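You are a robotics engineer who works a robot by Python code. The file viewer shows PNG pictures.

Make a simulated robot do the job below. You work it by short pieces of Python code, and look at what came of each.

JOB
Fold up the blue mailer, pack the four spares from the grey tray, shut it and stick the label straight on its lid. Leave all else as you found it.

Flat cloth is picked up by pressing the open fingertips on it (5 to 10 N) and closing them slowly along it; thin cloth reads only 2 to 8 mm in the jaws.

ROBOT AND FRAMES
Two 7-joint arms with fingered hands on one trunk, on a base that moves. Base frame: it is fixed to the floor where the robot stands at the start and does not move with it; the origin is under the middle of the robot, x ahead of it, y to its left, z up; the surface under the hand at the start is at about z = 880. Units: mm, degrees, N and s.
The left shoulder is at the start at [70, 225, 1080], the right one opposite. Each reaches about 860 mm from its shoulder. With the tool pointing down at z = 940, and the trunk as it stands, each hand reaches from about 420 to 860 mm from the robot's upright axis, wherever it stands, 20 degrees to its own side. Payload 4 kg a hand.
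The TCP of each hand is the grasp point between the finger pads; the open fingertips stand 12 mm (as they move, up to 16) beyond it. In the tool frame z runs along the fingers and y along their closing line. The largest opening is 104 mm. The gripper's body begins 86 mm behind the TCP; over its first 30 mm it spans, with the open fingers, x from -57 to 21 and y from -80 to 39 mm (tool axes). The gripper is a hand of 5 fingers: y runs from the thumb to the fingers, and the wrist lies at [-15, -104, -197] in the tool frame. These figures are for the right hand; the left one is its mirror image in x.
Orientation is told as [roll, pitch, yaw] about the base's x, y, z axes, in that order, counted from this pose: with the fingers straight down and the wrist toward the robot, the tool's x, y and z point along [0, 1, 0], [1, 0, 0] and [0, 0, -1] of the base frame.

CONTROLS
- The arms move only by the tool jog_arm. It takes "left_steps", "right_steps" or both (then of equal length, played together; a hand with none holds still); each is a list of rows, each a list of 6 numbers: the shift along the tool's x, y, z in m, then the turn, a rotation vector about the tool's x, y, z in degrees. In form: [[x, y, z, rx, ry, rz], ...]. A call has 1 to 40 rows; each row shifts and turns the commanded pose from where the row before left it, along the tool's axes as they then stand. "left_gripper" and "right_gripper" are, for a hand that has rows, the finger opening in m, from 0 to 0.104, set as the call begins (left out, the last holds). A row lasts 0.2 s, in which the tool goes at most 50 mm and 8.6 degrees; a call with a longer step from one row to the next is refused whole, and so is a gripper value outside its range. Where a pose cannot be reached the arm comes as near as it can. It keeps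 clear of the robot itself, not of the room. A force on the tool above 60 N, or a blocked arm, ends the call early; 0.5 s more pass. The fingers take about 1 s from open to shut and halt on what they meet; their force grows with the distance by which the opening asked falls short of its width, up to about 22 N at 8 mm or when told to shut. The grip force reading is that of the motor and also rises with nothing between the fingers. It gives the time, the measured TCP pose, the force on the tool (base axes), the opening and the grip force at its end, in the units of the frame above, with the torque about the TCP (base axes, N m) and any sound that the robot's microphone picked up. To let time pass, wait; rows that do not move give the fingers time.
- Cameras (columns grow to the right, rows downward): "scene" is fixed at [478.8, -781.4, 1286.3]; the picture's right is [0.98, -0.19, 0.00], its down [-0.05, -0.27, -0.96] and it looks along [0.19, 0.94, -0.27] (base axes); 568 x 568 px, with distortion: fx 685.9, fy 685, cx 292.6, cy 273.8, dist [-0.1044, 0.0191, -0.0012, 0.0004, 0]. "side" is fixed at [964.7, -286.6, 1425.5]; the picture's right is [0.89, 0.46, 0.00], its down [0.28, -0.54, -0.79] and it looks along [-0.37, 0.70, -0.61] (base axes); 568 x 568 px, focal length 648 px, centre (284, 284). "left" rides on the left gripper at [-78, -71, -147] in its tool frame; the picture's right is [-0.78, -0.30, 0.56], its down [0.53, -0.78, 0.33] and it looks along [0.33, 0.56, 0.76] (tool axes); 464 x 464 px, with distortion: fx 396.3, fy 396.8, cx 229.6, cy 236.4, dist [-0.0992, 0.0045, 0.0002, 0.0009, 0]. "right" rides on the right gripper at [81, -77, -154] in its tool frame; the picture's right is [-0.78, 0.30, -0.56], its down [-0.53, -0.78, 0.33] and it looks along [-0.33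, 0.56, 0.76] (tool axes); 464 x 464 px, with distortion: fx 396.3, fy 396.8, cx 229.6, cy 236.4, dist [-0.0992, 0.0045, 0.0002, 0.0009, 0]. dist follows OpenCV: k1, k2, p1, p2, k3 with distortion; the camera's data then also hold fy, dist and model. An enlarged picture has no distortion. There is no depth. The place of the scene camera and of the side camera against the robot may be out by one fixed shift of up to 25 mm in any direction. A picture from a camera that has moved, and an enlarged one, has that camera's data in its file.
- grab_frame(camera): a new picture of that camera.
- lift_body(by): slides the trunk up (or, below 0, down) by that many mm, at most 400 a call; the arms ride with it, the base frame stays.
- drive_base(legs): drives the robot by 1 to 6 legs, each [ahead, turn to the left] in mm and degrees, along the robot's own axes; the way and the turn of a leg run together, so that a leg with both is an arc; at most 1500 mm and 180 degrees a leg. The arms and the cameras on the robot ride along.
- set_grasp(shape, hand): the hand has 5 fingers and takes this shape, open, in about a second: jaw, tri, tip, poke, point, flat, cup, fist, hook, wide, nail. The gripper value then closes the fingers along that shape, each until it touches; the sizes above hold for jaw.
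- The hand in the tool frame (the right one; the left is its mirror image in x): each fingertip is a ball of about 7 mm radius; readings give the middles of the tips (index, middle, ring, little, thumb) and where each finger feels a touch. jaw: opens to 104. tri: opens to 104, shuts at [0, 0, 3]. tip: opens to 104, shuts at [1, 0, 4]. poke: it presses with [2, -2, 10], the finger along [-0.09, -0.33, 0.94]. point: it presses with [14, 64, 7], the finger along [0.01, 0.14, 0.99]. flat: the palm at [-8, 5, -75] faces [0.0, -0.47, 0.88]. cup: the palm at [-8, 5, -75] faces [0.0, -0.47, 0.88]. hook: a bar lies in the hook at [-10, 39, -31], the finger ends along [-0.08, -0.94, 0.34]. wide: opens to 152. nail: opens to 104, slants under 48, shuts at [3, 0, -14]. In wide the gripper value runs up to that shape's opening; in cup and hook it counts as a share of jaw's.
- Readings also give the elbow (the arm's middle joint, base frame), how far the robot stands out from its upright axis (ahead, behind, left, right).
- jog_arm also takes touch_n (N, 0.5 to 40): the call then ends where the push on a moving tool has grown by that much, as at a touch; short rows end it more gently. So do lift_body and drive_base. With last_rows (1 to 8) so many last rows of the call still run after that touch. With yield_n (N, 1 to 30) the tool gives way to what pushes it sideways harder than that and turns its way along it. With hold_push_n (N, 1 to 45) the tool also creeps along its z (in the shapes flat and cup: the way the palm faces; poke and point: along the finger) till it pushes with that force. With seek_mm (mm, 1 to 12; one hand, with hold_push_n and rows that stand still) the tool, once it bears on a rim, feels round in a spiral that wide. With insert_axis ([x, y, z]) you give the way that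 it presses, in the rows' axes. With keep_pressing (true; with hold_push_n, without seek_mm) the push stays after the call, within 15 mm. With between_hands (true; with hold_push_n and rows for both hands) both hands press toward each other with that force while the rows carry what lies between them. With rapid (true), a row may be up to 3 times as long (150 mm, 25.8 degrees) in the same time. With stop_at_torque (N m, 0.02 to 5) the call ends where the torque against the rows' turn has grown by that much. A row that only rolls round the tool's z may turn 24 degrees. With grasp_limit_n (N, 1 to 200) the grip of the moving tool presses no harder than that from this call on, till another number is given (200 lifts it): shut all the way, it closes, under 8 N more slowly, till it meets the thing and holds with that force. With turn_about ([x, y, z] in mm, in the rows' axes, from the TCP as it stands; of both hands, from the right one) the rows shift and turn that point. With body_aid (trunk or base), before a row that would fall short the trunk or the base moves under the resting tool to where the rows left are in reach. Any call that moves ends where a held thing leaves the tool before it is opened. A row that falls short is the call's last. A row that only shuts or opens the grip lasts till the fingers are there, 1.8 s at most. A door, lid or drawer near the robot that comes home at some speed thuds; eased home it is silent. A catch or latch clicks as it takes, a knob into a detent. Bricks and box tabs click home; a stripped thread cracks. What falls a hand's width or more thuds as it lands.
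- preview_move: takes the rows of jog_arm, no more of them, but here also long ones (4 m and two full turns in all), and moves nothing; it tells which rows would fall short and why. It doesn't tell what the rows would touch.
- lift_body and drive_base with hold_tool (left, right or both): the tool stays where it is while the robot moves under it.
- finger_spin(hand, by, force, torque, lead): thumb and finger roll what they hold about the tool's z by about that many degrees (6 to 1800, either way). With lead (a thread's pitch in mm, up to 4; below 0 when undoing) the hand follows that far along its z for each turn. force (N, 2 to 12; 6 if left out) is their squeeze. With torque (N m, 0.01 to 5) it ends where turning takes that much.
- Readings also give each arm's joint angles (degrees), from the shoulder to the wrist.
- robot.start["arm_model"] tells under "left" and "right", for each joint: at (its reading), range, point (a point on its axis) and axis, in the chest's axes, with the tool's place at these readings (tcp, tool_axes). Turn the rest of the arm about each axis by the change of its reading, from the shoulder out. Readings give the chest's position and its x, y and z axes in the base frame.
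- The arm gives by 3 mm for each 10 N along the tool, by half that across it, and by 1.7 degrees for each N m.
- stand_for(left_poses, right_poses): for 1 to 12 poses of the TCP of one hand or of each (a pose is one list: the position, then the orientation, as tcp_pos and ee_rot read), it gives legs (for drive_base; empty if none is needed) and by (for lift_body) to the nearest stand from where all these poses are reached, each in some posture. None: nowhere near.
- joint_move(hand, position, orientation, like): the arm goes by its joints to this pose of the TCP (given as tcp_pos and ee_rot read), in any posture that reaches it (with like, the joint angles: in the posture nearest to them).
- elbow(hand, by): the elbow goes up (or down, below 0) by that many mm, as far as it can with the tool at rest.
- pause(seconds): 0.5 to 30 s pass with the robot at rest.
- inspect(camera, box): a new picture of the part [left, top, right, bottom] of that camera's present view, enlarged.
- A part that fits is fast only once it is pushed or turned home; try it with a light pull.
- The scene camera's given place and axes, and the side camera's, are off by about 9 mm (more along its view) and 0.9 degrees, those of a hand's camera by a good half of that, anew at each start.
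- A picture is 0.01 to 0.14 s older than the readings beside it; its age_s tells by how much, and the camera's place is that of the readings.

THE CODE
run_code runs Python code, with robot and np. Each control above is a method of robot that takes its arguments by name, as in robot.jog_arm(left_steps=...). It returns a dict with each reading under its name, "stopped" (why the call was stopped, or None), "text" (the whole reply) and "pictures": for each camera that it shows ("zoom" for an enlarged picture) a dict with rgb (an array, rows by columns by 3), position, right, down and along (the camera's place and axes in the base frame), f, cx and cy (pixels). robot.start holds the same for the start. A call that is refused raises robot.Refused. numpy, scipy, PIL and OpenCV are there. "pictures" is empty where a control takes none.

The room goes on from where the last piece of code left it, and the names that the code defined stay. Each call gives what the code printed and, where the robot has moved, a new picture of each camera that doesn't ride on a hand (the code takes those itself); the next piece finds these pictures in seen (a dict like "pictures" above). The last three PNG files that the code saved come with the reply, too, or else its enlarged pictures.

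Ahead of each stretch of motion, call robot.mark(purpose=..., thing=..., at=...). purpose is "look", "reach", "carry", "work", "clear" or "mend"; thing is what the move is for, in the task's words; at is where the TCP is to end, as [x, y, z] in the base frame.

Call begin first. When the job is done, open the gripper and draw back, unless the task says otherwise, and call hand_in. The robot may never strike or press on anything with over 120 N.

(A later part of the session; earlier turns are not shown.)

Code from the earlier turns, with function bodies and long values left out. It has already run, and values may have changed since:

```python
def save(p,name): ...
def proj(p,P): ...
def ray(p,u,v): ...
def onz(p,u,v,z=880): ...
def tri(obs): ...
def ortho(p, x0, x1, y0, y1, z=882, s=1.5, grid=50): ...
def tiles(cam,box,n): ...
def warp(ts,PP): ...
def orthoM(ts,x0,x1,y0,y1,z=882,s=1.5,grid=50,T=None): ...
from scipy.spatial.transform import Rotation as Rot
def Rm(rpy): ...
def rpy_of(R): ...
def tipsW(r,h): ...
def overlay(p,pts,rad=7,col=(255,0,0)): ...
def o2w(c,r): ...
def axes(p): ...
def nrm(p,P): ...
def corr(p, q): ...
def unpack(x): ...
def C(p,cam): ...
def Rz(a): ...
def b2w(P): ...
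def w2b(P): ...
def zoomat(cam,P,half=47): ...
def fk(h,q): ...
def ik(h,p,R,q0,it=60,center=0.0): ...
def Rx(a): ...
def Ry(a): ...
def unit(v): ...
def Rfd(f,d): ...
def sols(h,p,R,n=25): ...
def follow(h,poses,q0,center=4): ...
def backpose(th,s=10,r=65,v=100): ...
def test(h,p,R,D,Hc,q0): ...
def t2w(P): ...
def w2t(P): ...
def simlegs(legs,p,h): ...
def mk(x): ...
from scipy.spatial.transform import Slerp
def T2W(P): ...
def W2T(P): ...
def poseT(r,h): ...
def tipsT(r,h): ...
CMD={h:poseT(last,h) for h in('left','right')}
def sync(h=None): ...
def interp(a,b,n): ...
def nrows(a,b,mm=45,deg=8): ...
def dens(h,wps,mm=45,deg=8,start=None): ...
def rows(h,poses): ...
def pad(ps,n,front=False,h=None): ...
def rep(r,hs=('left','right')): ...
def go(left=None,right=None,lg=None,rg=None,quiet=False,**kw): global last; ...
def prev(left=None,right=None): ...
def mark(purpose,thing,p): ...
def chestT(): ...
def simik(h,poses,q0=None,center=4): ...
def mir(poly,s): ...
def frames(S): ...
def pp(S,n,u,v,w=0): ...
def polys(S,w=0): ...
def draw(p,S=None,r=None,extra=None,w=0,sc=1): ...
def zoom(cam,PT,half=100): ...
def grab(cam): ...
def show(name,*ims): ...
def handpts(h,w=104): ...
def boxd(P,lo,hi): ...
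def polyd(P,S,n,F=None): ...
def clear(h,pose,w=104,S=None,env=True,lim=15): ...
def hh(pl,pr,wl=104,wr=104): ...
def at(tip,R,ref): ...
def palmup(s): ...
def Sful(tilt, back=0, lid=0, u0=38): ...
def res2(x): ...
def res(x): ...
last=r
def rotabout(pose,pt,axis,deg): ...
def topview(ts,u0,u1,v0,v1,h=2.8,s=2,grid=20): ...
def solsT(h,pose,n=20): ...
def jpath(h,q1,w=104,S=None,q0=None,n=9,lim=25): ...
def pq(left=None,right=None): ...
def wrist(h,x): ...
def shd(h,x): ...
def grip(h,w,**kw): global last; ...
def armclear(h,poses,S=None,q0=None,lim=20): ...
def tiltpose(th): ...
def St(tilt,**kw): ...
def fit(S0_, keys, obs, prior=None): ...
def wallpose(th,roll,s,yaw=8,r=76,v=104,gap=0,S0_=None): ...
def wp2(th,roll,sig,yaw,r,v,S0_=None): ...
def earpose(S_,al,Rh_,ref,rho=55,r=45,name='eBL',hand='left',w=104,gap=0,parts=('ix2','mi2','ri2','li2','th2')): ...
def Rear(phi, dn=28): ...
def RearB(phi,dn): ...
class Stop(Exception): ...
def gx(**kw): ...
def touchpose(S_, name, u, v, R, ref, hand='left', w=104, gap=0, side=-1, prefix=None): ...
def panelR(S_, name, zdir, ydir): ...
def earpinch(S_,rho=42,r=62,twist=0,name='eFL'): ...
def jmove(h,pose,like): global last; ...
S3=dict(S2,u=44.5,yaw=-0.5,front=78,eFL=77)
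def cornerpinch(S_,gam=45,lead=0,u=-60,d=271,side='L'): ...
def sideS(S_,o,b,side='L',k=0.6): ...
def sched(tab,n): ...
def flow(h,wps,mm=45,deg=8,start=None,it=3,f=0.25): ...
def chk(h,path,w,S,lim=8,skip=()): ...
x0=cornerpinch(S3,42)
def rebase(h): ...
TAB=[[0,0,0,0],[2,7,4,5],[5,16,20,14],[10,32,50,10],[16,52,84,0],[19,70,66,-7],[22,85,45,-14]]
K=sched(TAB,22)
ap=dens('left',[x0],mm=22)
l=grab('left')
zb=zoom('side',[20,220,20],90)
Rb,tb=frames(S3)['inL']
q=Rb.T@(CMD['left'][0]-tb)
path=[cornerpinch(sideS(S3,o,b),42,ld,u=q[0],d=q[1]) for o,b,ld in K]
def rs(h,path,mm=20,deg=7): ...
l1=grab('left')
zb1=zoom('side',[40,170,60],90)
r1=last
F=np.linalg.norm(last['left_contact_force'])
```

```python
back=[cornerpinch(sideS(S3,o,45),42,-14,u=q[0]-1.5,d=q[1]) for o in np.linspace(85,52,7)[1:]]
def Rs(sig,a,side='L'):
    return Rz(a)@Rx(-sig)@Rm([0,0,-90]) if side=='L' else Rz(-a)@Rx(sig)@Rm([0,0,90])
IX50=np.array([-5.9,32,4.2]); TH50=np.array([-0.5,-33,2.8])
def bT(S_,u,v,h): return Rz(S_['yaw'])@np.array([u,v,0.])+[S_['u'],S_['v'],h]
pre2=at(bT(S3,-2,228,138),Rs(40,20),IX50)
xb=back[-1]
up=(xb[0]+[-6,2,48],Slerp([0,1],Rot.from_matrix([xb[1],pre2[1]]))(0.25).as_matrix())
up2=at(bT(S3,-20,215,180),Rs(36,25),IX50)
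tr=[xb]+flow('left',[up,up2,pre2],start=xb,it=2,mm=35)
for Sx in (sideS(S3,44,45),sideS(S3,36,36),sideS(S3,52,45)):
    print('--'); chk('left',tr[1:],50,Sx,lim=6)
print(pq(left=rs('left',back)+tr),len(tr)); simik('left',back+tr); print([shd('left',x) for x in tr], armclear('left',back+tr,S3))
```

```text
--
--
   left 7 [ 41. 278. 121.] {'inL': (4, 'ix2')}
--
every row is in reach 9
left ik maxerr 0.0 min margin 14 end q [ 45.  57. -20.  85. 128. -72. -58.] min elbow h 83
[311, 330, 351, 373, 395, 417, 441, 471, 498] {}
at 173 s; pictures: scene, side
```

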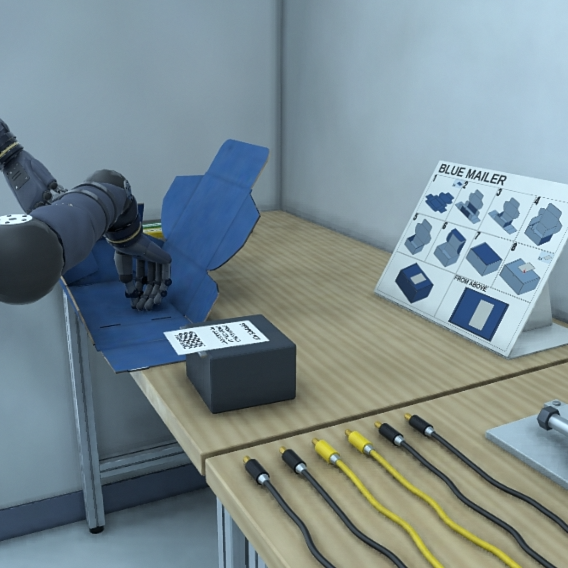

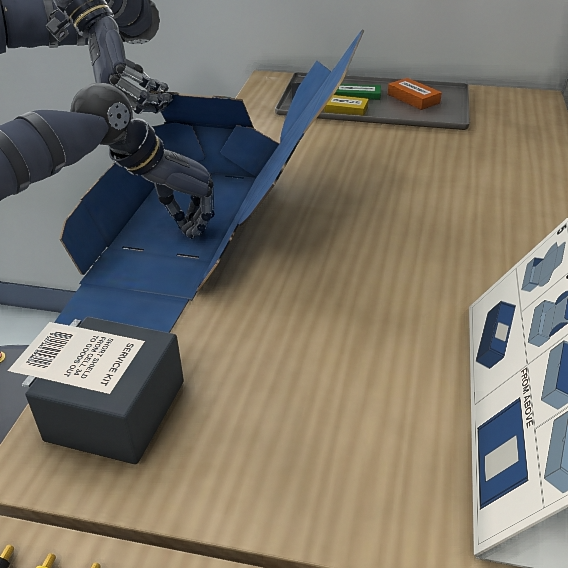

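```python
mark('work','left side wall of the blue mailer',back[-1][0])
gx(left=rs('left',back,mm=18))
mark('reach','left inner wall of the blue mailer',pre2[0])
gx(left=tr,lg=50); rep(last,['right'])
Sx=sideS(S3,44,45)
l=grab('left'); zb=zoom('side',[40,170,60],90); r_=grab('right')
show('a.png',draw(l,Sx,last,sc=1.2),draw(zb,Sx,last))
show('b.png',draw(r_,Sx,last,sc=1.2),draw(zoom('scene',[60,20,30],110),Sx,last))
print(last['left_fingertips'])
```

```text
left p [-15.8 190.1 131.5] rpy [ 47.9  -6.2 -91. ] cmd-err [1.  0.6 1.6] 1.0 F [-3.5  4.1  4.4] w 0.0 g 22.2 q [ 51.  69. -33. 129.  87. -52. -51.]
  | left_touch: [[-6.5, -1.7, 3.2], [11.2, 0.1, 3.5], [28.1, 2.8, -1.5], -, [-0.1, -4.3, 3.5]]
  | right_touch: [[2.7, 7.2, 7.5], -, -, -, -]
  | left joints allow a turn about the tool's z of: [220.0, -50.0]
left p [ 42.4 276.3 119.1] rpy [ -0.3 -40.  -70. ] cmd-err [ 1.7 -1.3 -1.5] 0.3 F [ 1.6 -0.3 -0.8] w 50.7 g 0.1 q [ 47.  59. -25.  85. 131. -70. -60.]
  | right_touch: [[2.3, 6.6, 7.9], -, -, -, -]
  | left joints allow a turn about the tool's z of: [120.0, -220.0]
right p [ 56.1 -37.5  14.6] rpy [ 4.7  4.1 38. ] cmd-err [ 3.1  1.  15.6] 1.5 F [ 6.1  0.6 25.8] w 0.0 g 22.4 q [  89.   32.  -87.   95. -101.   62. -150.]
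  | right_touch: [[2.3, 6.6, 7.9], -, -, -, -]
  | left joints allow a turn about the tool's z of: [120.0, -220.0]
[[-6.1, 31.3, 2.8], [11.0, 31.8, 3.9], [26.7, 32.3, -0.2], [42.0, 35.3, -12.5], [-0.1, -32.8, 2.8]]
at 179 s; pictures: scene, side, a.png, b.png
```

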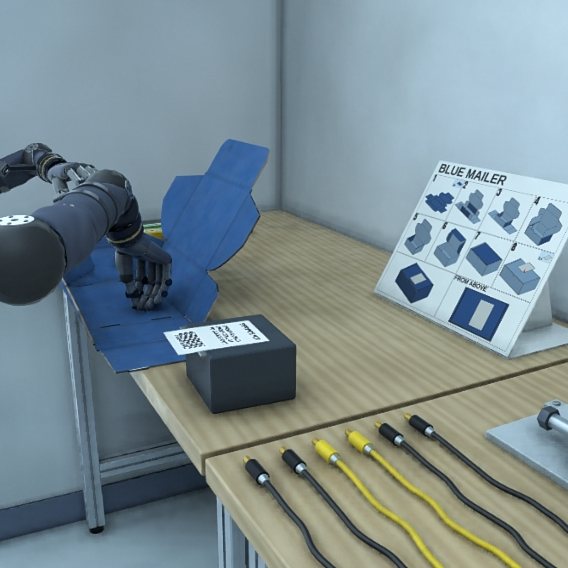

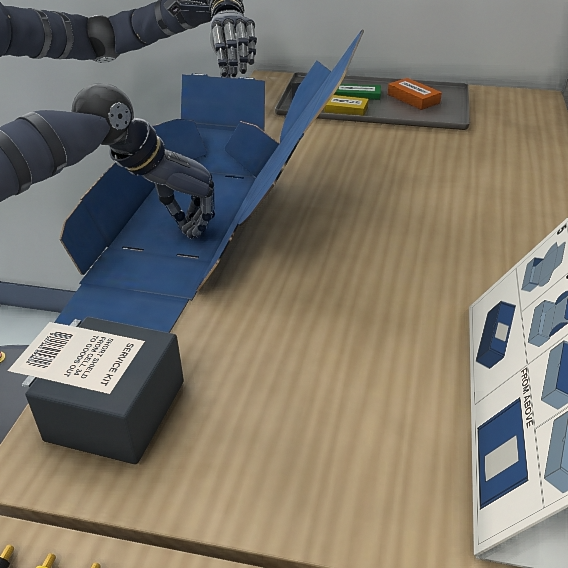

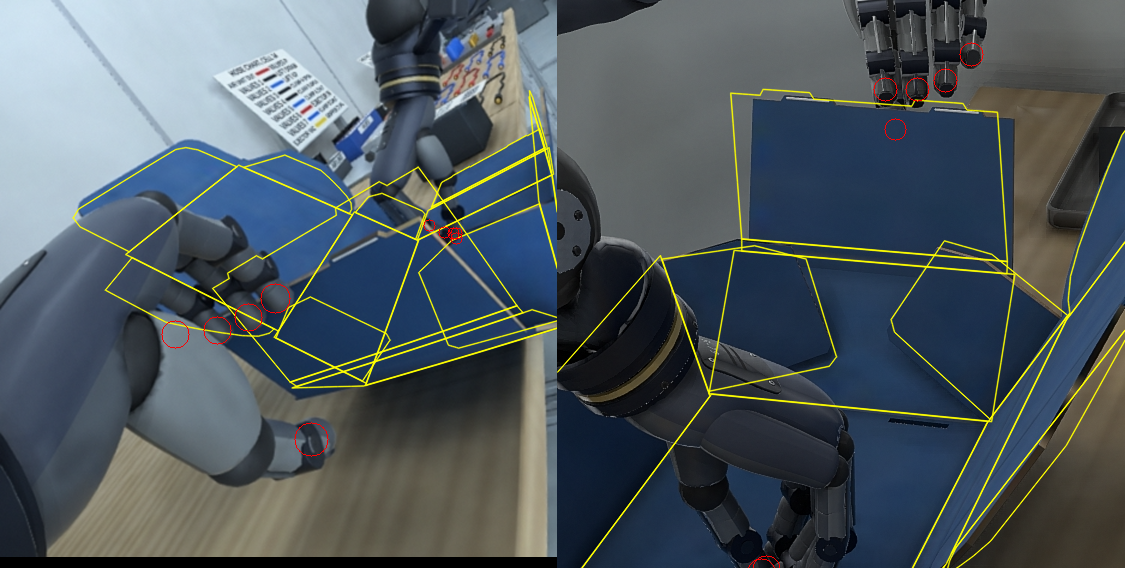

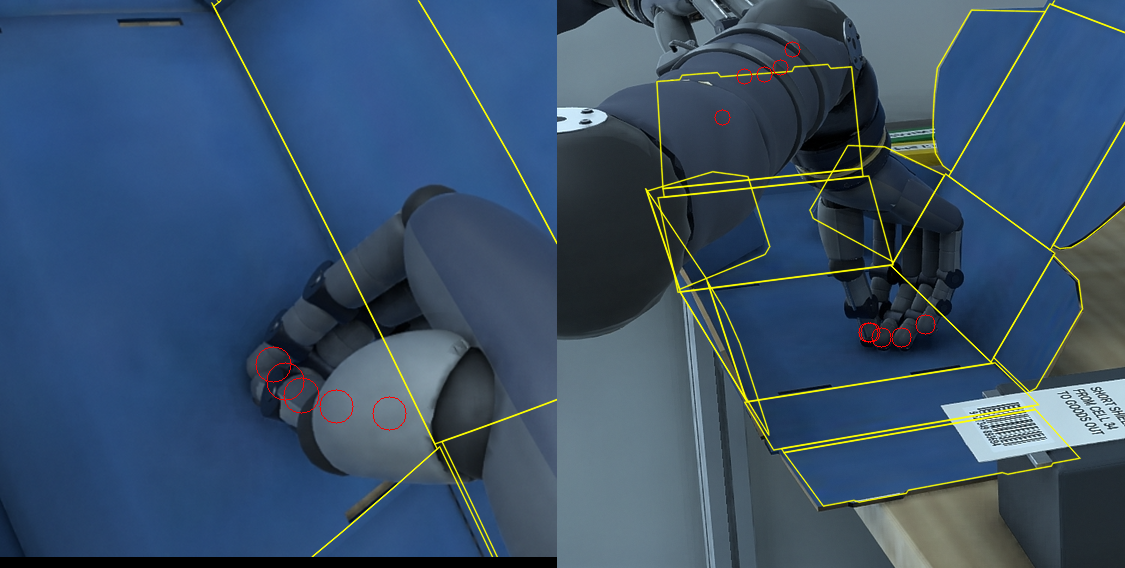

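```python
obs=[(zb,'inL',-72.5,292.2,195,99),(zb,'inL',72.5,292.2,457,119),(l,'outL',-79.9,204.5,523/1.2,326/1.2),(l,'outL',79.9,204.5,295/1.2,398/1.2)]
Sf=fit(sideS(S3,40,40),['outL','rimL','inL'],obs,prior={'outL':0.01,'rimL':0.1,'inL':0.1})
zc=zoom('side',[0,-100,40],70); zd=zoom('side',[40,150,50],60)
Sf=dict(Sf,front=74)
show('a.png',draw(zd),draw(zd,Sf,last))
show('b.png',draw(zc),draw(zc,Sf,last))
show('c.png',draw(l,sc=1.2),draw(l,Sf,last,sc=1.2))
```

```text
{'outL': 38.1, 'rimL': 3.1, 'inL': 32.5} res 7.7
at 179 s; pictures: a.png, b.png, c.png
```

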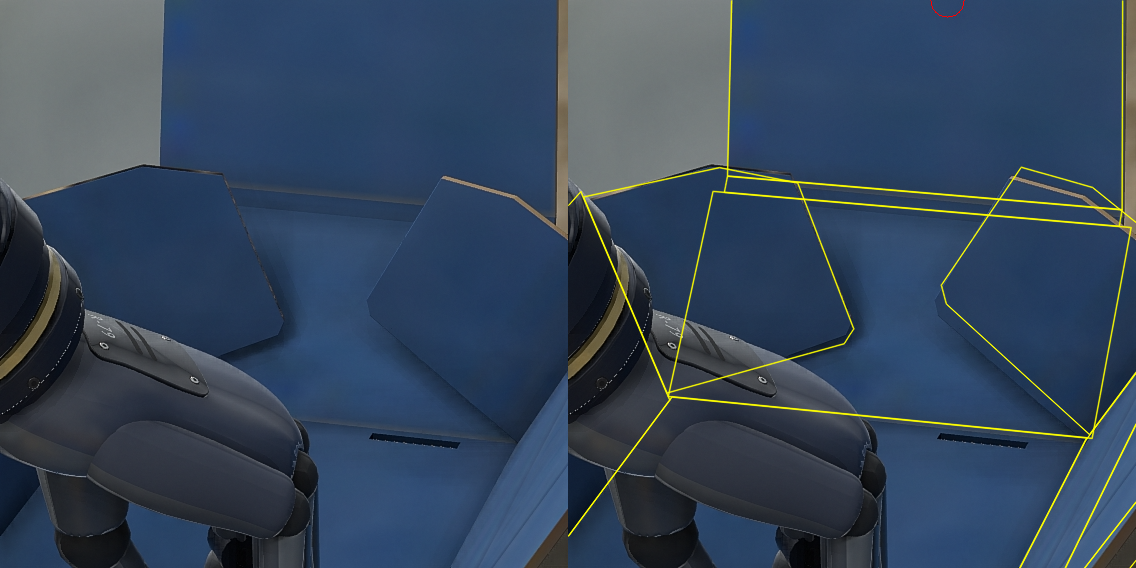

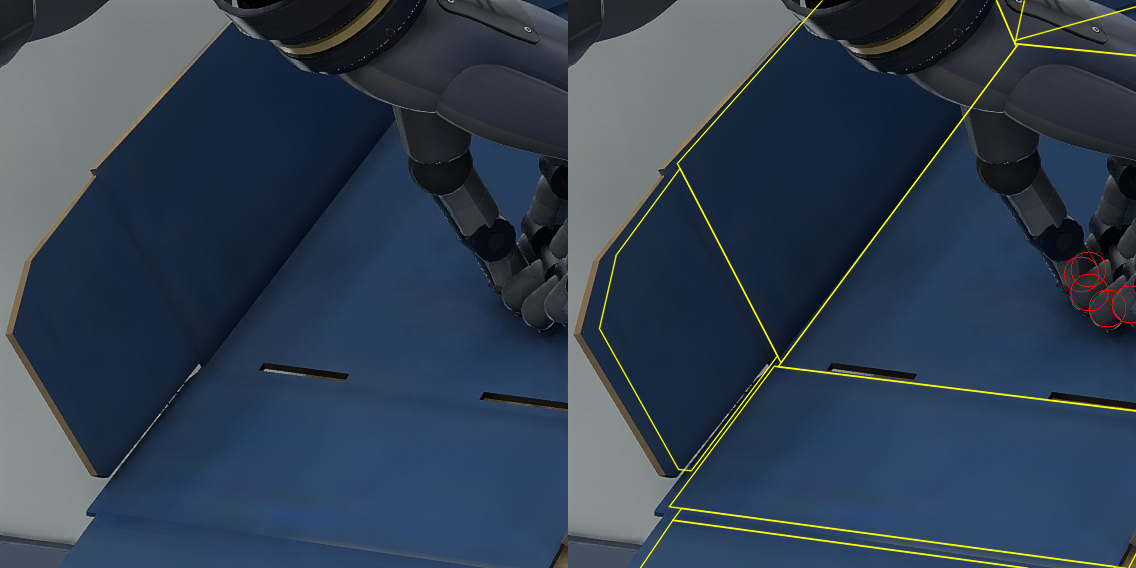

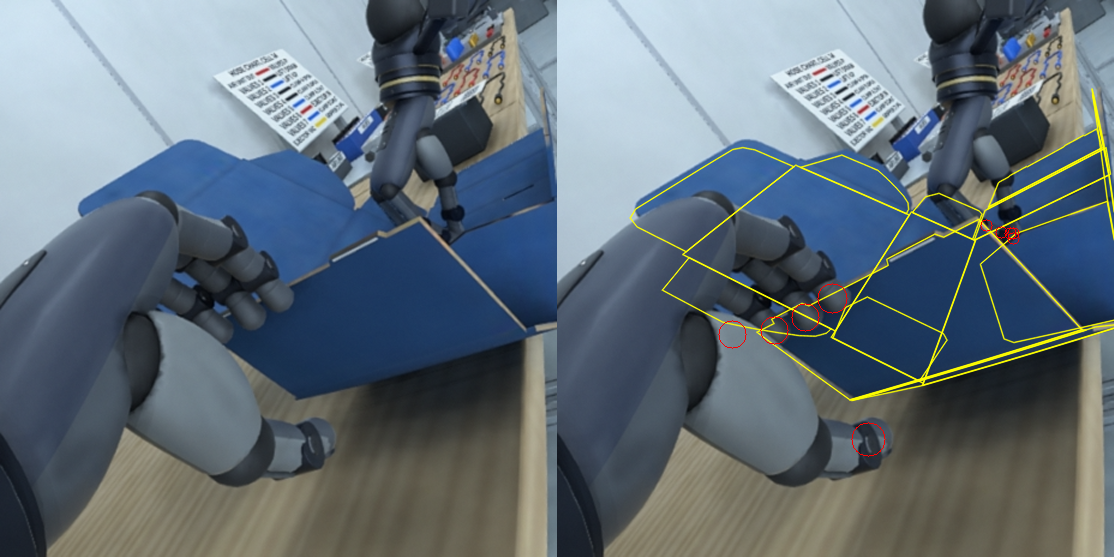

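```python
obs=[(zd,'base',41.6,116,414,441),(zc,'base',-41.6,-116,305,372),(zc,'outR',-79.9,-204.5,88,514),(zc,'front',-160.9,-119.4,94,173),
(zd,'eBL',142.6,193.3,443,178),(zd,'eBL',155.5,169.15,516,196),(zd,'eFL',-142.6,193.3,222,174),(zd,'eFL',-155.5,169.15,145,166),(zd,'eBL',85.9,193.3,367,300),(zd,'eFL',-85.9,193.3,283,321),
(zb,'inL',-72.5,292.2,195,99),(zb,'inL',72.5,292.2,457,119),(l,'inL',-72.5,292.2,420/1.2,218/1.2),(l,'outL',79.9,204.5,295/1.2,398/1.2)]
S4=fit(dict(Sf,rimL=20,inL=15),['u','v','yaw','front','back','eFL','eBL','outL','rimL','inL'],obs,prior={'rimL':0.3,'inL':0.3})
def rollpose(S_,o,b,d,sig,a=20,u=-2,ref=IX50,side='L',k=0.6,off=9):
    sv=1 if side=='L' else -1
    R=Rz(S_['yaw'])@Rs(sig,a,side); return at(pp(sideS(S_,o,b,side,k),'in'+side,u,sv*(210.9+d),-off),R,ref)
o0,b0=S4['outL'],S4['rimL']+S4['inL']
TAB2=[[0,o0,b0,70,40],[4,60,44,68,36],[8,80,56,66,27],[11,88,68,64,18],[13,90,75,63,13]]
K2=sched(TAB2,13); path2=[rollpose(S4,*k) for k in K2]
for k,x in list(zip(K2,path2))[::2]+[(K2[-1],path2[-1])]:
    print(k.round(),x[0].round(),hh(x,poseT(last,'right'),50,0),clear('left',x,50,sideS(S4,k[0],k[1]),lim=10))
print(clear('left',path2[-1],50,dict(sideS(S4,90,75),back=90),lim=30))
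print(pq(left=rs('left',path2)))
```

```text
{'u': 44.5, 'v': 16.9, 'yaw': -1.1, 'front': 71.8, 'back': 57.4, 'eFL': 70.2, 'eBL': 77.9, 'outL': 36.3, 'rimL': 21.3, 'inL': 16.2} res 1.1
[36. 37. 70. 40.] [ 44. 264. 103.] (237, 'ix2', 'ix0') {'inL': (1, 'ix2')}
[49. 40. 69. 39.] [ 43. 234. 122.] (210, 'ix2', 'ix0') {'inL': (1, 'ix2')}
[60. 44. 68. 36.] [ 42. 201. 132.] (181, 'ix2', 'ix0') {'inL': (1, 'ix2')}
[71. 49. 67. 32.] [ 41. 168. 135.] (149, 'ix2', 'ix0') {'inL': (1, 'ix2')}
[80. 56. 66. 27.] [ 40. 140. 130.] (120, 'ix2', 'ix0') {'inL': (1, 'ix2')}
[86. 64. 65. 21.] [ 39. 121. 122.] (98, 'ix2', 'ix0') {'inL': (1, 'ix2')}
[89. 72. 63. 15.] [ 39. 111. 114.] (85, 'ix2', 'ix0') {'outL': (10, 'th2'), 'rimL': (5, 'th2'), 'inL': (1, 'ix2')}
[90. 75. 63. 13.] [ 39. 108. 110.] (81, 'ix2', 'ix0') {'outL': (8, 'th2'), 'rimL': (4, 'th2'), 'inL': (1, 'ix2')}
{'lid': (26, 'li0'), 'eFL': (23, 'th2'), 'outL': (8, 'th2'), 'rimL': (4, 'th2'), 'inL': (1, 'ix2'), 'wL': (27, 'p30')}
every row is in reach
at 179 s; pictures: scene, side
```

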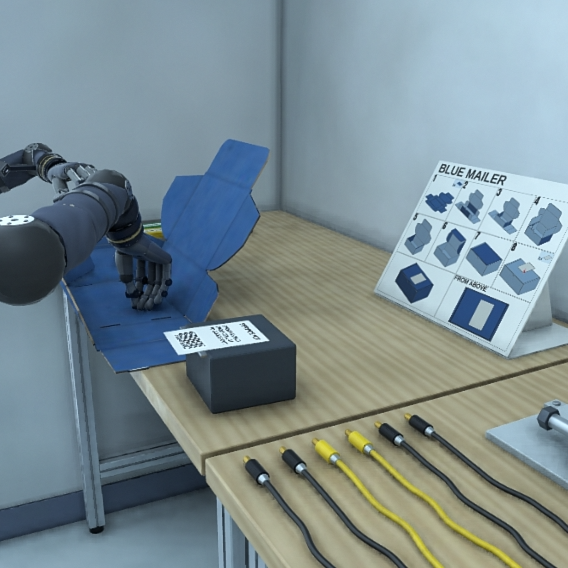

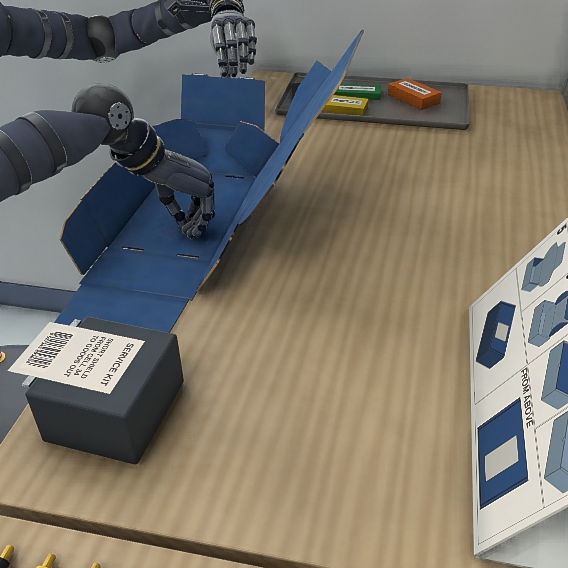

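```python
mark('work','left side wall of the blue mailer',path2[-1][0])
gx(left=rs('left',path2,mm=16)); rep(last,['right'])
Sx=sideS(S4,90,75)
l=grab('left'); zd=zoom('side',[40,130,60],70); r_=grab('right')
show('a.png',draw(l,sc=1.2),draw(l,Sx,last,sc=1.2))
show('b.png',draw(zd),draw(zd,Sx,last))
```

```text
left p [ 40.8 107.2 112. ] rpy [ -0.3 -13.  -71. ] cmd-err [ 2.  -0.8  1.6] 0.3 F [-0.3 -0.7  3.9] w 52.2 g 0.0 q [ 72.  43. -50.  96.  99. -72. -23.]
  | left_touch: [[-12.0, 36.4, 12.6], -, -, -, -]
  | right_touch: [[3.0, 6.8, 7.8], -, -, -, -]
  | left joints allow a turn about the tool's z of: [140.0, -210.0]
right p [ 55.9 -37.6  14.6] rpy [ 4.7  4.1 38. ] cmd-err [ 2.9  0.9 15.6] 1.5 F [ 5.2 -0.7 26.5] w 0.0 g 22.2 q [  89.   32.  -87.   95. -102.   62. -150.]
  | left_touch: [[-12.0, 36.4, 12.6], -, -, -, -]
  | right_touch: [[3.0, 6.8, 7.8], -, -, -, -]
  | left joints allow a turn about the tool's z of: [140.0, -210.0]
at 182 s; pictures: scene, side, a.png, b.png
```

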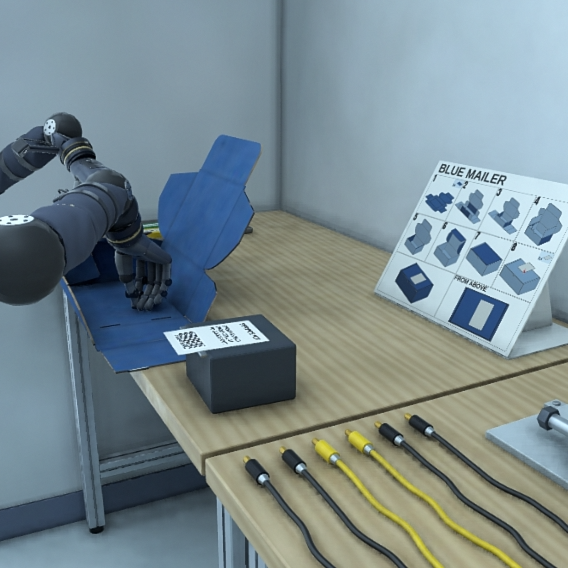

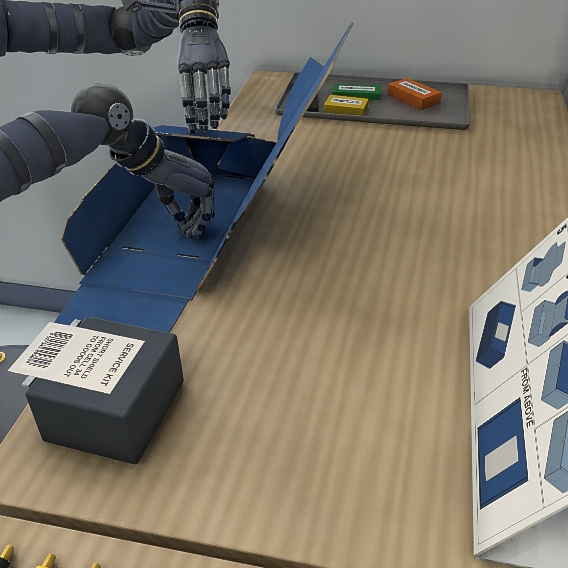

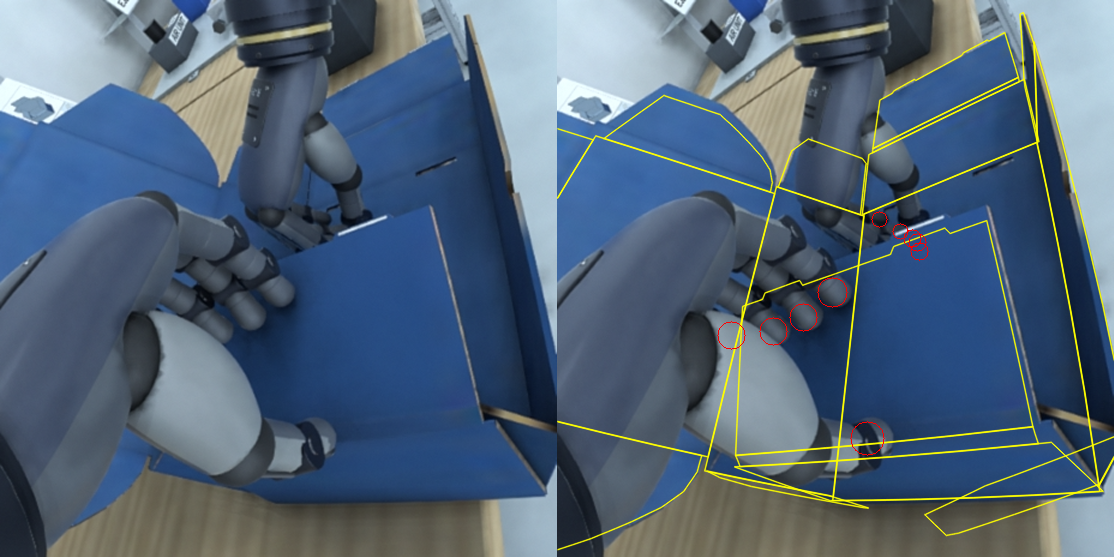

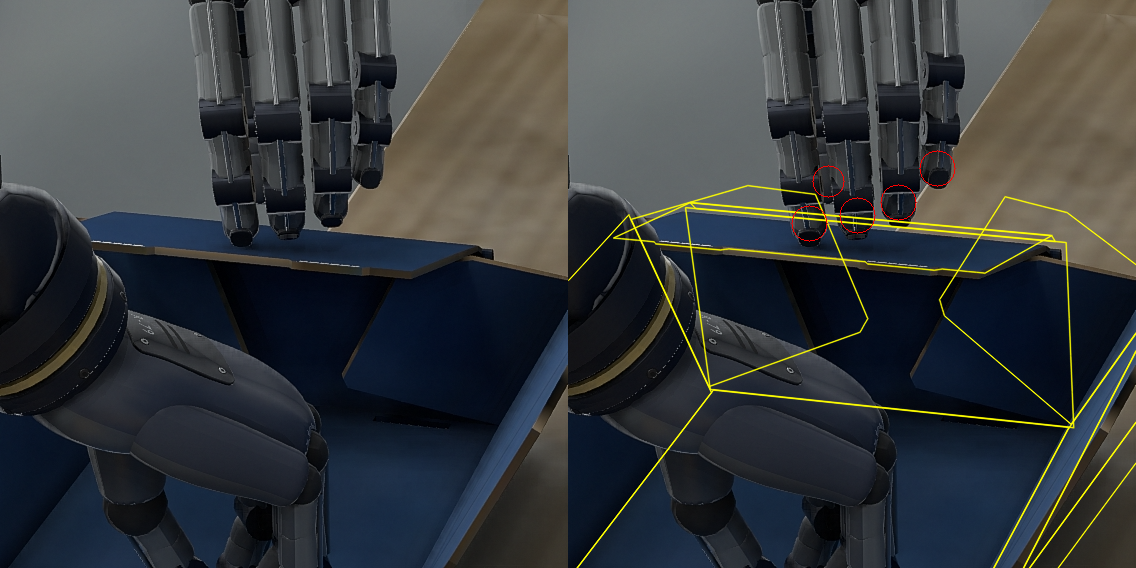

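```python
obs=[(l,'inL',-72.5,292.2,430/1.2,207/1.2),(l,'inL',-75.5,210.9,482/1.2,413/1.2),(l,'outL',-79.9,204.5,497/1.2,420/1.2),(zd,'inL',72.5,292.2,415,274),(zd,'outL',79.9,204.5,492,250),
(zd,'eBL',85.9,193.3,344,376),(l,'wR',281.3,-184.4,110/1.2,84/1.2),(l,'eFR',-142.6,-193.3,468/1.2,15/1.2),(l,'base',-41.6,-116,436/1.2,166/1.2),(zd,'eFL',-85.9,193.3,250,365)]
S5=fit(dict(Sx,eFL=100,eBL=100,back=63),['u','v','yaw','front','back','eFL','eBL','outL','rimL','inL'],obs,prior={'rimL':0.1,'inL':0.1,'u':0.5,'v':0.5,'yaw':1})
za=zoom('scene',[100,20,100],130); zb=zoom('side',[60,20,60],180)
show('a.png',draw(l,S5,last,sc=1.2),draw(zd,S5,last))
show('b.png',draw(za,S5,last),draw(zb,S5,last))
for n,c in (('eBL',[(142.6,193.3),(155.45,169.15),(158.9,119.4)]),('eFL',[(-142.6,193.3),(-155.45,169.15),(-158.9,119.4)]),('inL',[(75.5,210.9),(72.5,292.2)]),('outL',[(79.9,204.5)])):
    print(n,[(Rz(-S5['yaw'])@(pp(S5,n,*x)-[S5['u'],S5['v'],0])).round(1) for x in c])
print((Rz(-S5['yaw'])@(tipsT(last,'left')-[S5['u'],S5['v'],0]).T).T.round(1))
```

```text
{'u': 43.4, 'v': 18.1, 'yaw': -1.1, 'front': 68.6, 'back': 61.0, 'eFL': 110.5, 'eBL': 119.8, 'outL': 94.8, 'rimL': 39.1, 'inL': 29.0} res 2.0
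eBL [array([53. , 82.4, 89.1]), array([77.6, 94.4, 90.2]), array([117. , 119.1,  72.3])]
eFL [array([-37.2,  93.2,  86.4]), array([-63. , 101.7,  90.1]), array([-107.6,  119.1,   76.4])]
inL [array([ 75.5, 110.5,  88.3]), array([ 72.5,  32.8, 112.2])]
outL [array([ 79.9, 115. ,  83.7])]
[[  1.5  53.3 115. ]
 [ 17.   62.8 115.3]
 [ 31.7  68.6 119.3]
 [ 46.2  73.7 131.9]
 [-15.  118.4 101.9]]
at 182 s; pictures: a.png, b.png
```

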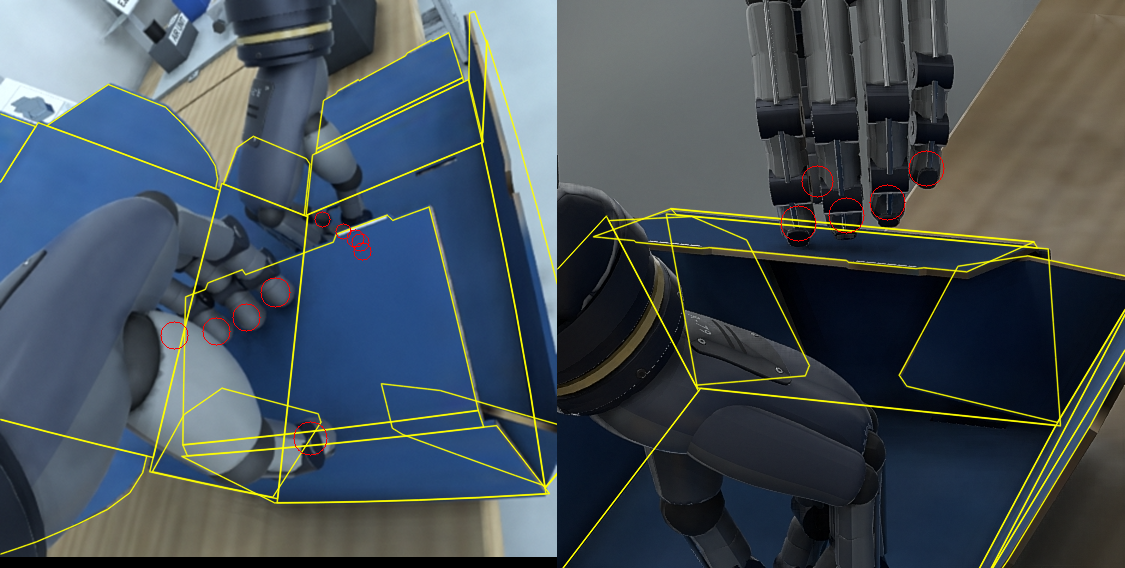

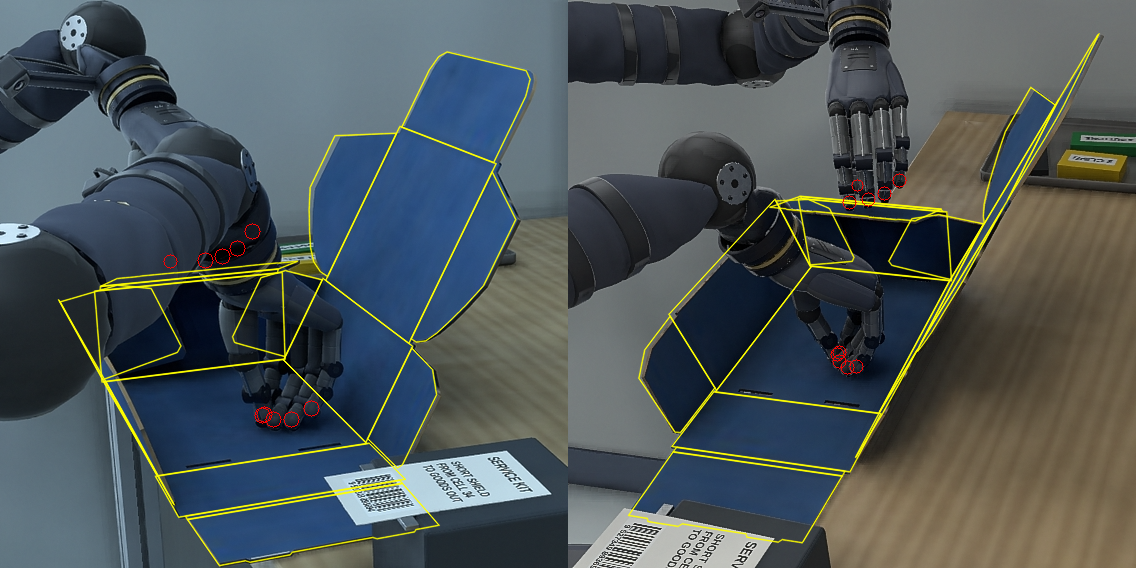

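```python
def wingpinch(S_,gam=0,r=150,v=-140,tw=0):
    g=np.radians(gam); R=panelR(S_,'wR',[-np.sin(g),np.cos(g),0],[0,0,-1])@Rz(tw)
    return (pp(S_,'wR',78+r,v,0),R)
qR=np.array(last['right_joint angles'])
for gam in (0,20,40,60):
  for bk in (61,88):
    x=wingpinch(dict(S5,back=bk),gam)
    print(gam,bk,x[0].round(),rpy_of(x[1]).round(),shd('right',x),{k:v for k,v in clear('right',x,40,dict(S5,back=bk),lim=12).items()})
    for q_,m,el in solsT('right',x,12)[:4]: print('     ',q_.round(),round(m),el.round())
print([ (j['range']) for j in robot.start['arm_model']['right']['joints']] if 'joints' in robot.start['arm_model']['right'] else robot.start['arm_model']['right'].keys())
```

```text
0 61 [ 191. -125.  133.] [90. 29. -1.] 544 {}
      [  54.   25.  -20.   71.  -95.   63. -111.] 48 [-190. -360.   40.]
      [ 68.  40. -57.  71. 117. -42.  64.] 47 [-197. -427.  117.]
      [ 52.  20. -13.  71.  79. -68.  68.] 43 [-187. -338.   29.]
      [  86.   44.  -90.   71.  -30.   31. -133.] 39 [-196. -443.  187.]
0 88 [ 124. -123.  151.] [90.  2. -1.] 474 {}
      [ 41.  35. -22.  92.  97. -41.  49.] 52 [-251. -410.    8.]
      [  37.   21.   -6.   92.  -97.   56. -131.] 41 [-243. -343.  -31.]
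      [  53.   48.  -46.   92.  -59.   25. -141.] 31 [-252. -462.   74.]
      [  94.   54. -107.   92.   41.   19.  141.] 31 [-238. -484.  212.]
20 61 [ 191. -125.  133.] [70. 29. -1.] 575 {}
      [  77.   34.  -57.   60.  -73.   63. -122.] 50 [-167. -396.  151.]
      [  88.   37.  -81.   60.  -54.   54. -127.] 45 [-171. -411.  197.]
      [  68.   26.  -32.   60.  -94.   75. -121.] 40 [-159. -360.  106.]
      [ 67.  23. -26.  60.  81. -77.  59.] 38 [-157. -349.   99.]
20 88 [ 124. -123.  151.] [70.  2. -1.] 471 {}
      [ 57.  44. -39.  93.  90. -46.  56.] 51 [-231. -448.   82.]
      [  74.   53.  -67.   93.  -73.   31. -128.] 44 [-238. -479.  154.]
      [ 45.  13.   1.  93.  62. -80.  47.] 35 [-204. -304.   -9.]
      [  96.   55.  -98.   93.  -45.   19. -144.] 28 [-240. -485.  222.]
40 61 [ 191. -125.  133.] [50. 29. -1.] 607 {'wR': (3, 'p10')}
      [  92.   27.  -74.   45.  -70.   74. -134.] 38 [-142. -357.  219.]
      [ 88.  25. -63.  45. 100. -78.  47.] 37 [-139. -350.  201.]
      [ 78.  16. -28.  45.  70. -91.  46.] 24 [-129. -311.  157.]
40 88 [ 124. -123.  151.] [50.  2. -1.] 474 {'wR': (3, 'p10')}
      [102.  51. -95.  92. 104. -36.  57.] 52 [-226. -470.  247.]
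      [ 108.   50. -104.   92.  -71.   32. -125.] 43 [-229. -468.  268.]
      [ 55.  22. -13.  92.  59. -85.  49.] 30 [-181. -345.   43.]
      [ -56.  135.   51.   92.  -45.   21. -140.] 10 [-235. -447.  331.]
60 61 [ 191. -125.  133.] [30. 29. -1.] 635 {'wR': (6, 'p10')}
      [  95.   10.  -58.   24.  -98.   91. -149.] 22 [-120. -270.  243.]
      [ 94.  10. -53.  23.  77. -92.  31.] 21 [-119. -268.  240.]
      [ 90.   5. -20.  23.  44. -98.  27.] 17 [-116. -247.  225.]
      [  94.   -8.   49.   23.  -27. -100.   14.] 15 [-118. -197.  238.]
60 88 [ 124. -123.  151.] [30.  2. -1.] 483 {'wR': (6, 'p10')}
      [106.  44. -93.  90.  91. -55.  61.] 54 [-203. -441.  271.]
      [  88.   42.  -67.   90. -102.   68. -121.] 47 [-186. -432.  204.]
      [ 74.  34. -44.  90.  66. -82.  55.] 33 [-170. -399.  141.]
      [-53. 142.  55.  90. 111. -37.  56.] 5 [-223. -418.  355.]
dict_keys(['at', 'range', 'point', 'axis', 'slides', 'tcp', 'tool_axes'])
at 182 s; pictures: none, as the robot has not moved
```

```python
def Tb(S_,P): return (np.asarray(P,float)-[S_['u'],S_['v'],0])@Rz(S_['yaw'])
sync('left')
IX42=np.array([-6,27.5,3.5]); TH42=np.array([-0.3,-28.8,2.8])
Rp2=Rz(S5['yaw'])@Rs(15,20)
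xp=at(bT(S5,2,58.5,112),Rp2,IX42); print(Tb(S5,xp[0]+Rp2@TH42).round(1),(xp[0]-CMD['left'][0]).round(1))
mark('work','rim of the left side wall (hold down)',xp[0])
gx(left=interp(CMD['left'],xp,2),lg=42)
print(Tb(S5,tipsT(last,'left')).round(1))
r=robot.jog_arm(left_steps=[[0]*6]*5,hold_push_n=16,keep_pressing=True); last=r; rep(r,['left','right'])
print(Tb(S5,tipsT(last,'left')).round(1))
l=grab('left'); zd=zoom('side',[40,130,60],70)
Sx=dict(S5,outL=91,rimL=55,inL=18)
show('a.png',draw(l,sc=1.2),draw(l,Sx,last,sc=1.2))
show('b.png',draw(zd),draw(zd,Sx,last))
```

```text
[-11.3 111.7  98.1] [ 2.4 -2.7 -3.7]
left p [ 43.4 104.3 107.2] rpy [  0.  -15.1 -71.2] cmd-err [ 0.2 -0.2 -1.1] 0.2 F [0.1 0.5 4.3] w 32.5 g 0.0 q [ 71.  43. -50.  96.  99. -70. -25.]
  | left_touch: [[-9.5, 19.7, 11.3], -, -, -, -]
  | right_touch: [[3.3, 7.3, 8.0], -, -, -, -]
  | left joints allow a turn about the tool's z of: [140.0, -190.0]
[[  1.4  65.6 110.5]
 [ 17.6  67.5 110.5]
 [ 33.4  69.1 114.9]
 [ 47.5  75.2 128.3]
 [ -4.9  94.3 106.2]]
left p [ 43.1 105.2 105.7] rpy [  0.2 -15.4 -71.2] cmd-err [-0.2  0.7 -2.6] 0.5 F [-2.3  8.4 15.7] w 41.8 g 0.0 q [ 70.  43. -50.  96.  99. -70. -25.]
right p [ 54.7 -37.7  14.3] rpy [ 4.5  4.2 37.8] cmd-err [ 1.7  0.8 15.3] 1.4 F [ 6.4 -0.7 25.9] w 0.0 g 22.6 q [  89.   32.  -87.   95. -102.   62. -150.]
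  | left_touch: [[-9.7, 28.7, 12.7], -, -, -, [-2.7, -32.1, 12.7]]
  | right_touch: [[2.3, 7.1, 7.7], -, -, -, -]
  | left joints allow a turn about the tool's z of: [140.0, -190.0]
[[  2.1  60.  108.7]
 [ 18.5  63.8 109.4]
 [ 33.   70.1 113.7]
 [ 47.   76.2 127.1]
 [-10.7 112.5  94.5]]
at 184 s; pictures: scene, side, a.png, b.png
```

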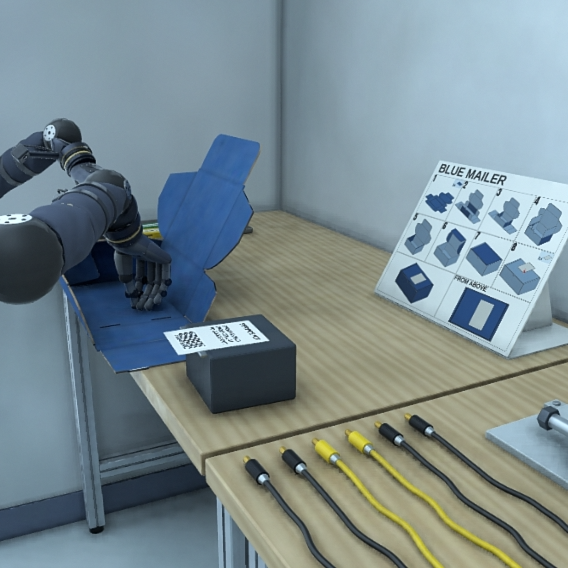

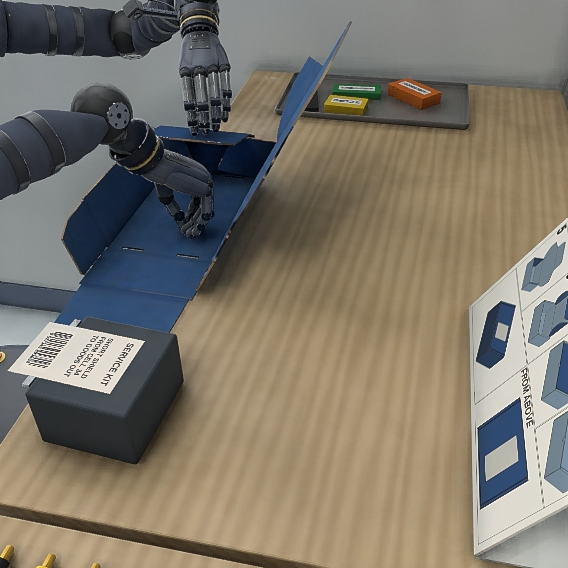

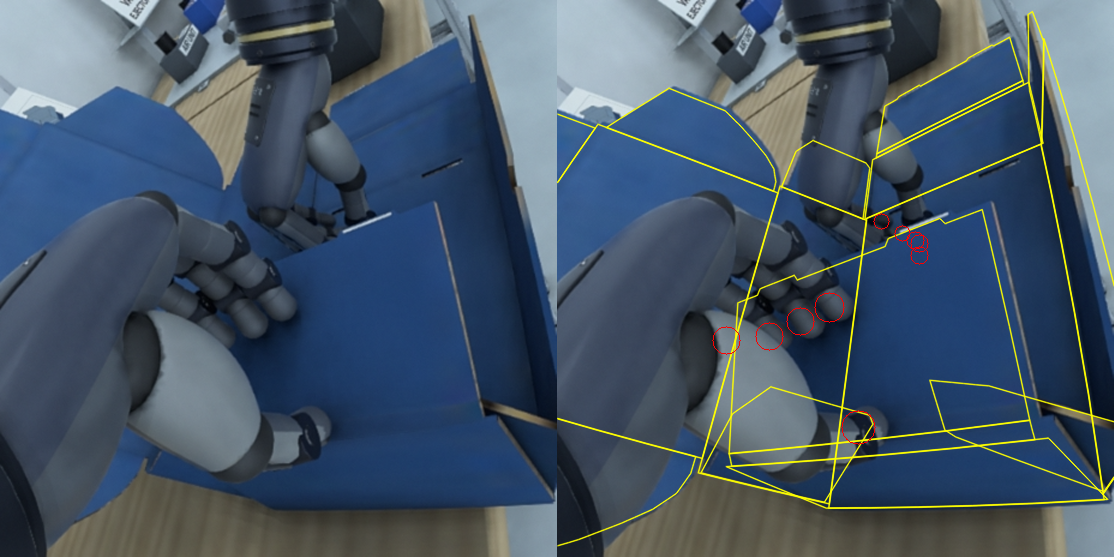

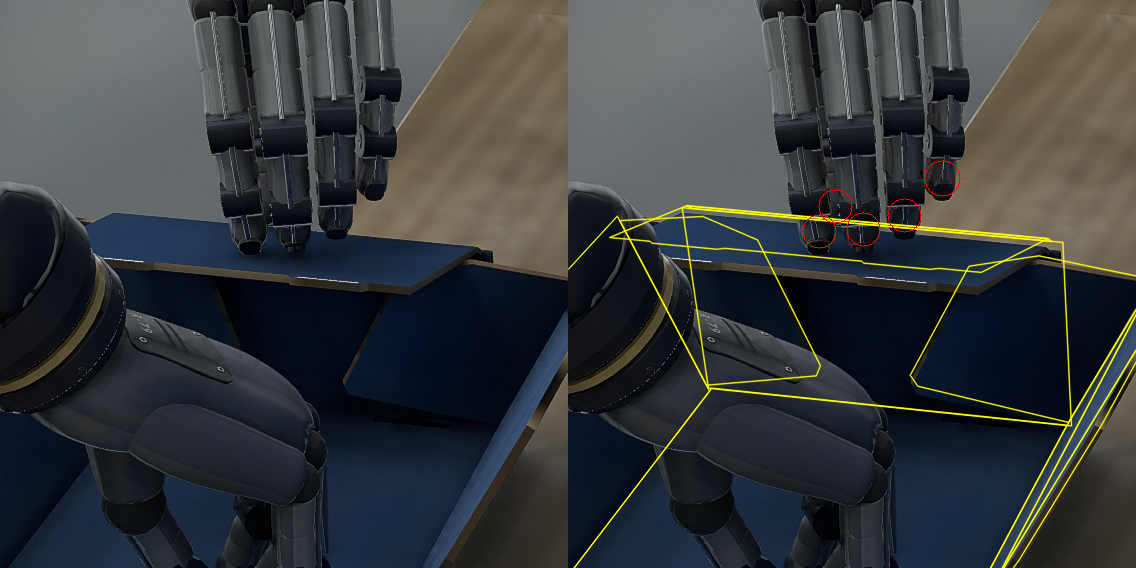

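```python
obs=[(l,'inL',-72.5,292.2,435/1.2,203/1.2),(l,'inL',-75.5,210.9,481/1.2,408/1.2),(l,'outL',-79.9,204.5,497/1.2,418/1.2),(zd,'inL',72.5,292.2,411,291),(zd,'outL',79.9,204.5,492,252),
(zd,'eBL',85.9,193.3,344,383),(l,'wR',281.3,-184.4,117/1.2,87/1.2),(l,'eFR',-142.6,-193.3,472/1.2,15/1.2),(l,'base',-41.6,-116,441/1.2,168/1.2)]
S5=fit(S5,['u','v','yaw','front','back','eBL','outL','rimL','inL'],obs,prior={'rimL':0.05,'inL':0.05,'u':0.7,'v':0.7,'yaw':1.5})
dv=84*np.sin(np.radians(S5['outL']-89.5))+1.5; print(dv)
sync('left'); p,R=CMD['left']
mark('work','rim of the left side wall (hold down)',p+[0,dv,0])
gx(left=interp(CMD['left'],(p+[0,dv,0],R),3)+[(p+[0,dv,0],R)]*2,hold_push_n=16,keep_pressing=True)
print(Tb(S5,tipsT(last,'left')).round(1))
l=grab('left'); zd=zoom('side',[40,130,60],70)
Sx=dict(S5,outL=90)
show('a.png',draw(l,sc=1.2),draw(l,Sx,last,sc=1.2))
show('b.png',draw(zd),draw(zd,Sx,last))
```

```text
{'u': 41.3, 'v': 18.9, 'yaw': -1.6, 'front': 71.0, 'back': 60.5, 'eBL': 123.8, 'outL': 95.5, 'rimL': 42.7, 'inL': 28.6} res 2.8
10.228040775563786
left p [ 44.  111.7  95.9] rpy [  0.1 -15.1 -71.1] cmd-err [ 0.9 -3.7 -9.8] 0.3 F [-1.6  1.   9.9] w 38.3 g 2.4 q [ 69.  44. -49.  96.  99. -69. -26.]
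  | left_touch: [[-9.6, 29.5, 11.9], [6.9, 24.4, 11.5], -, -, [-2.3, -19.5, 8.5]]
  | right_touch: [[3.5, 6.9, 7.7], -, -, -, -]
  | left joints allow a turn about the tool's z of: [140.0, -190.0]
[[  5.6  63.8  99.9]
 [ 19.5  72.7  98.1]
 [ 34.3  80.  102.4]
 [ 47.9  85.9 115. ]
 [ -7.3 110.4  89.1]]
at 186 s; pictures: scene, side, a.png, b.png
```

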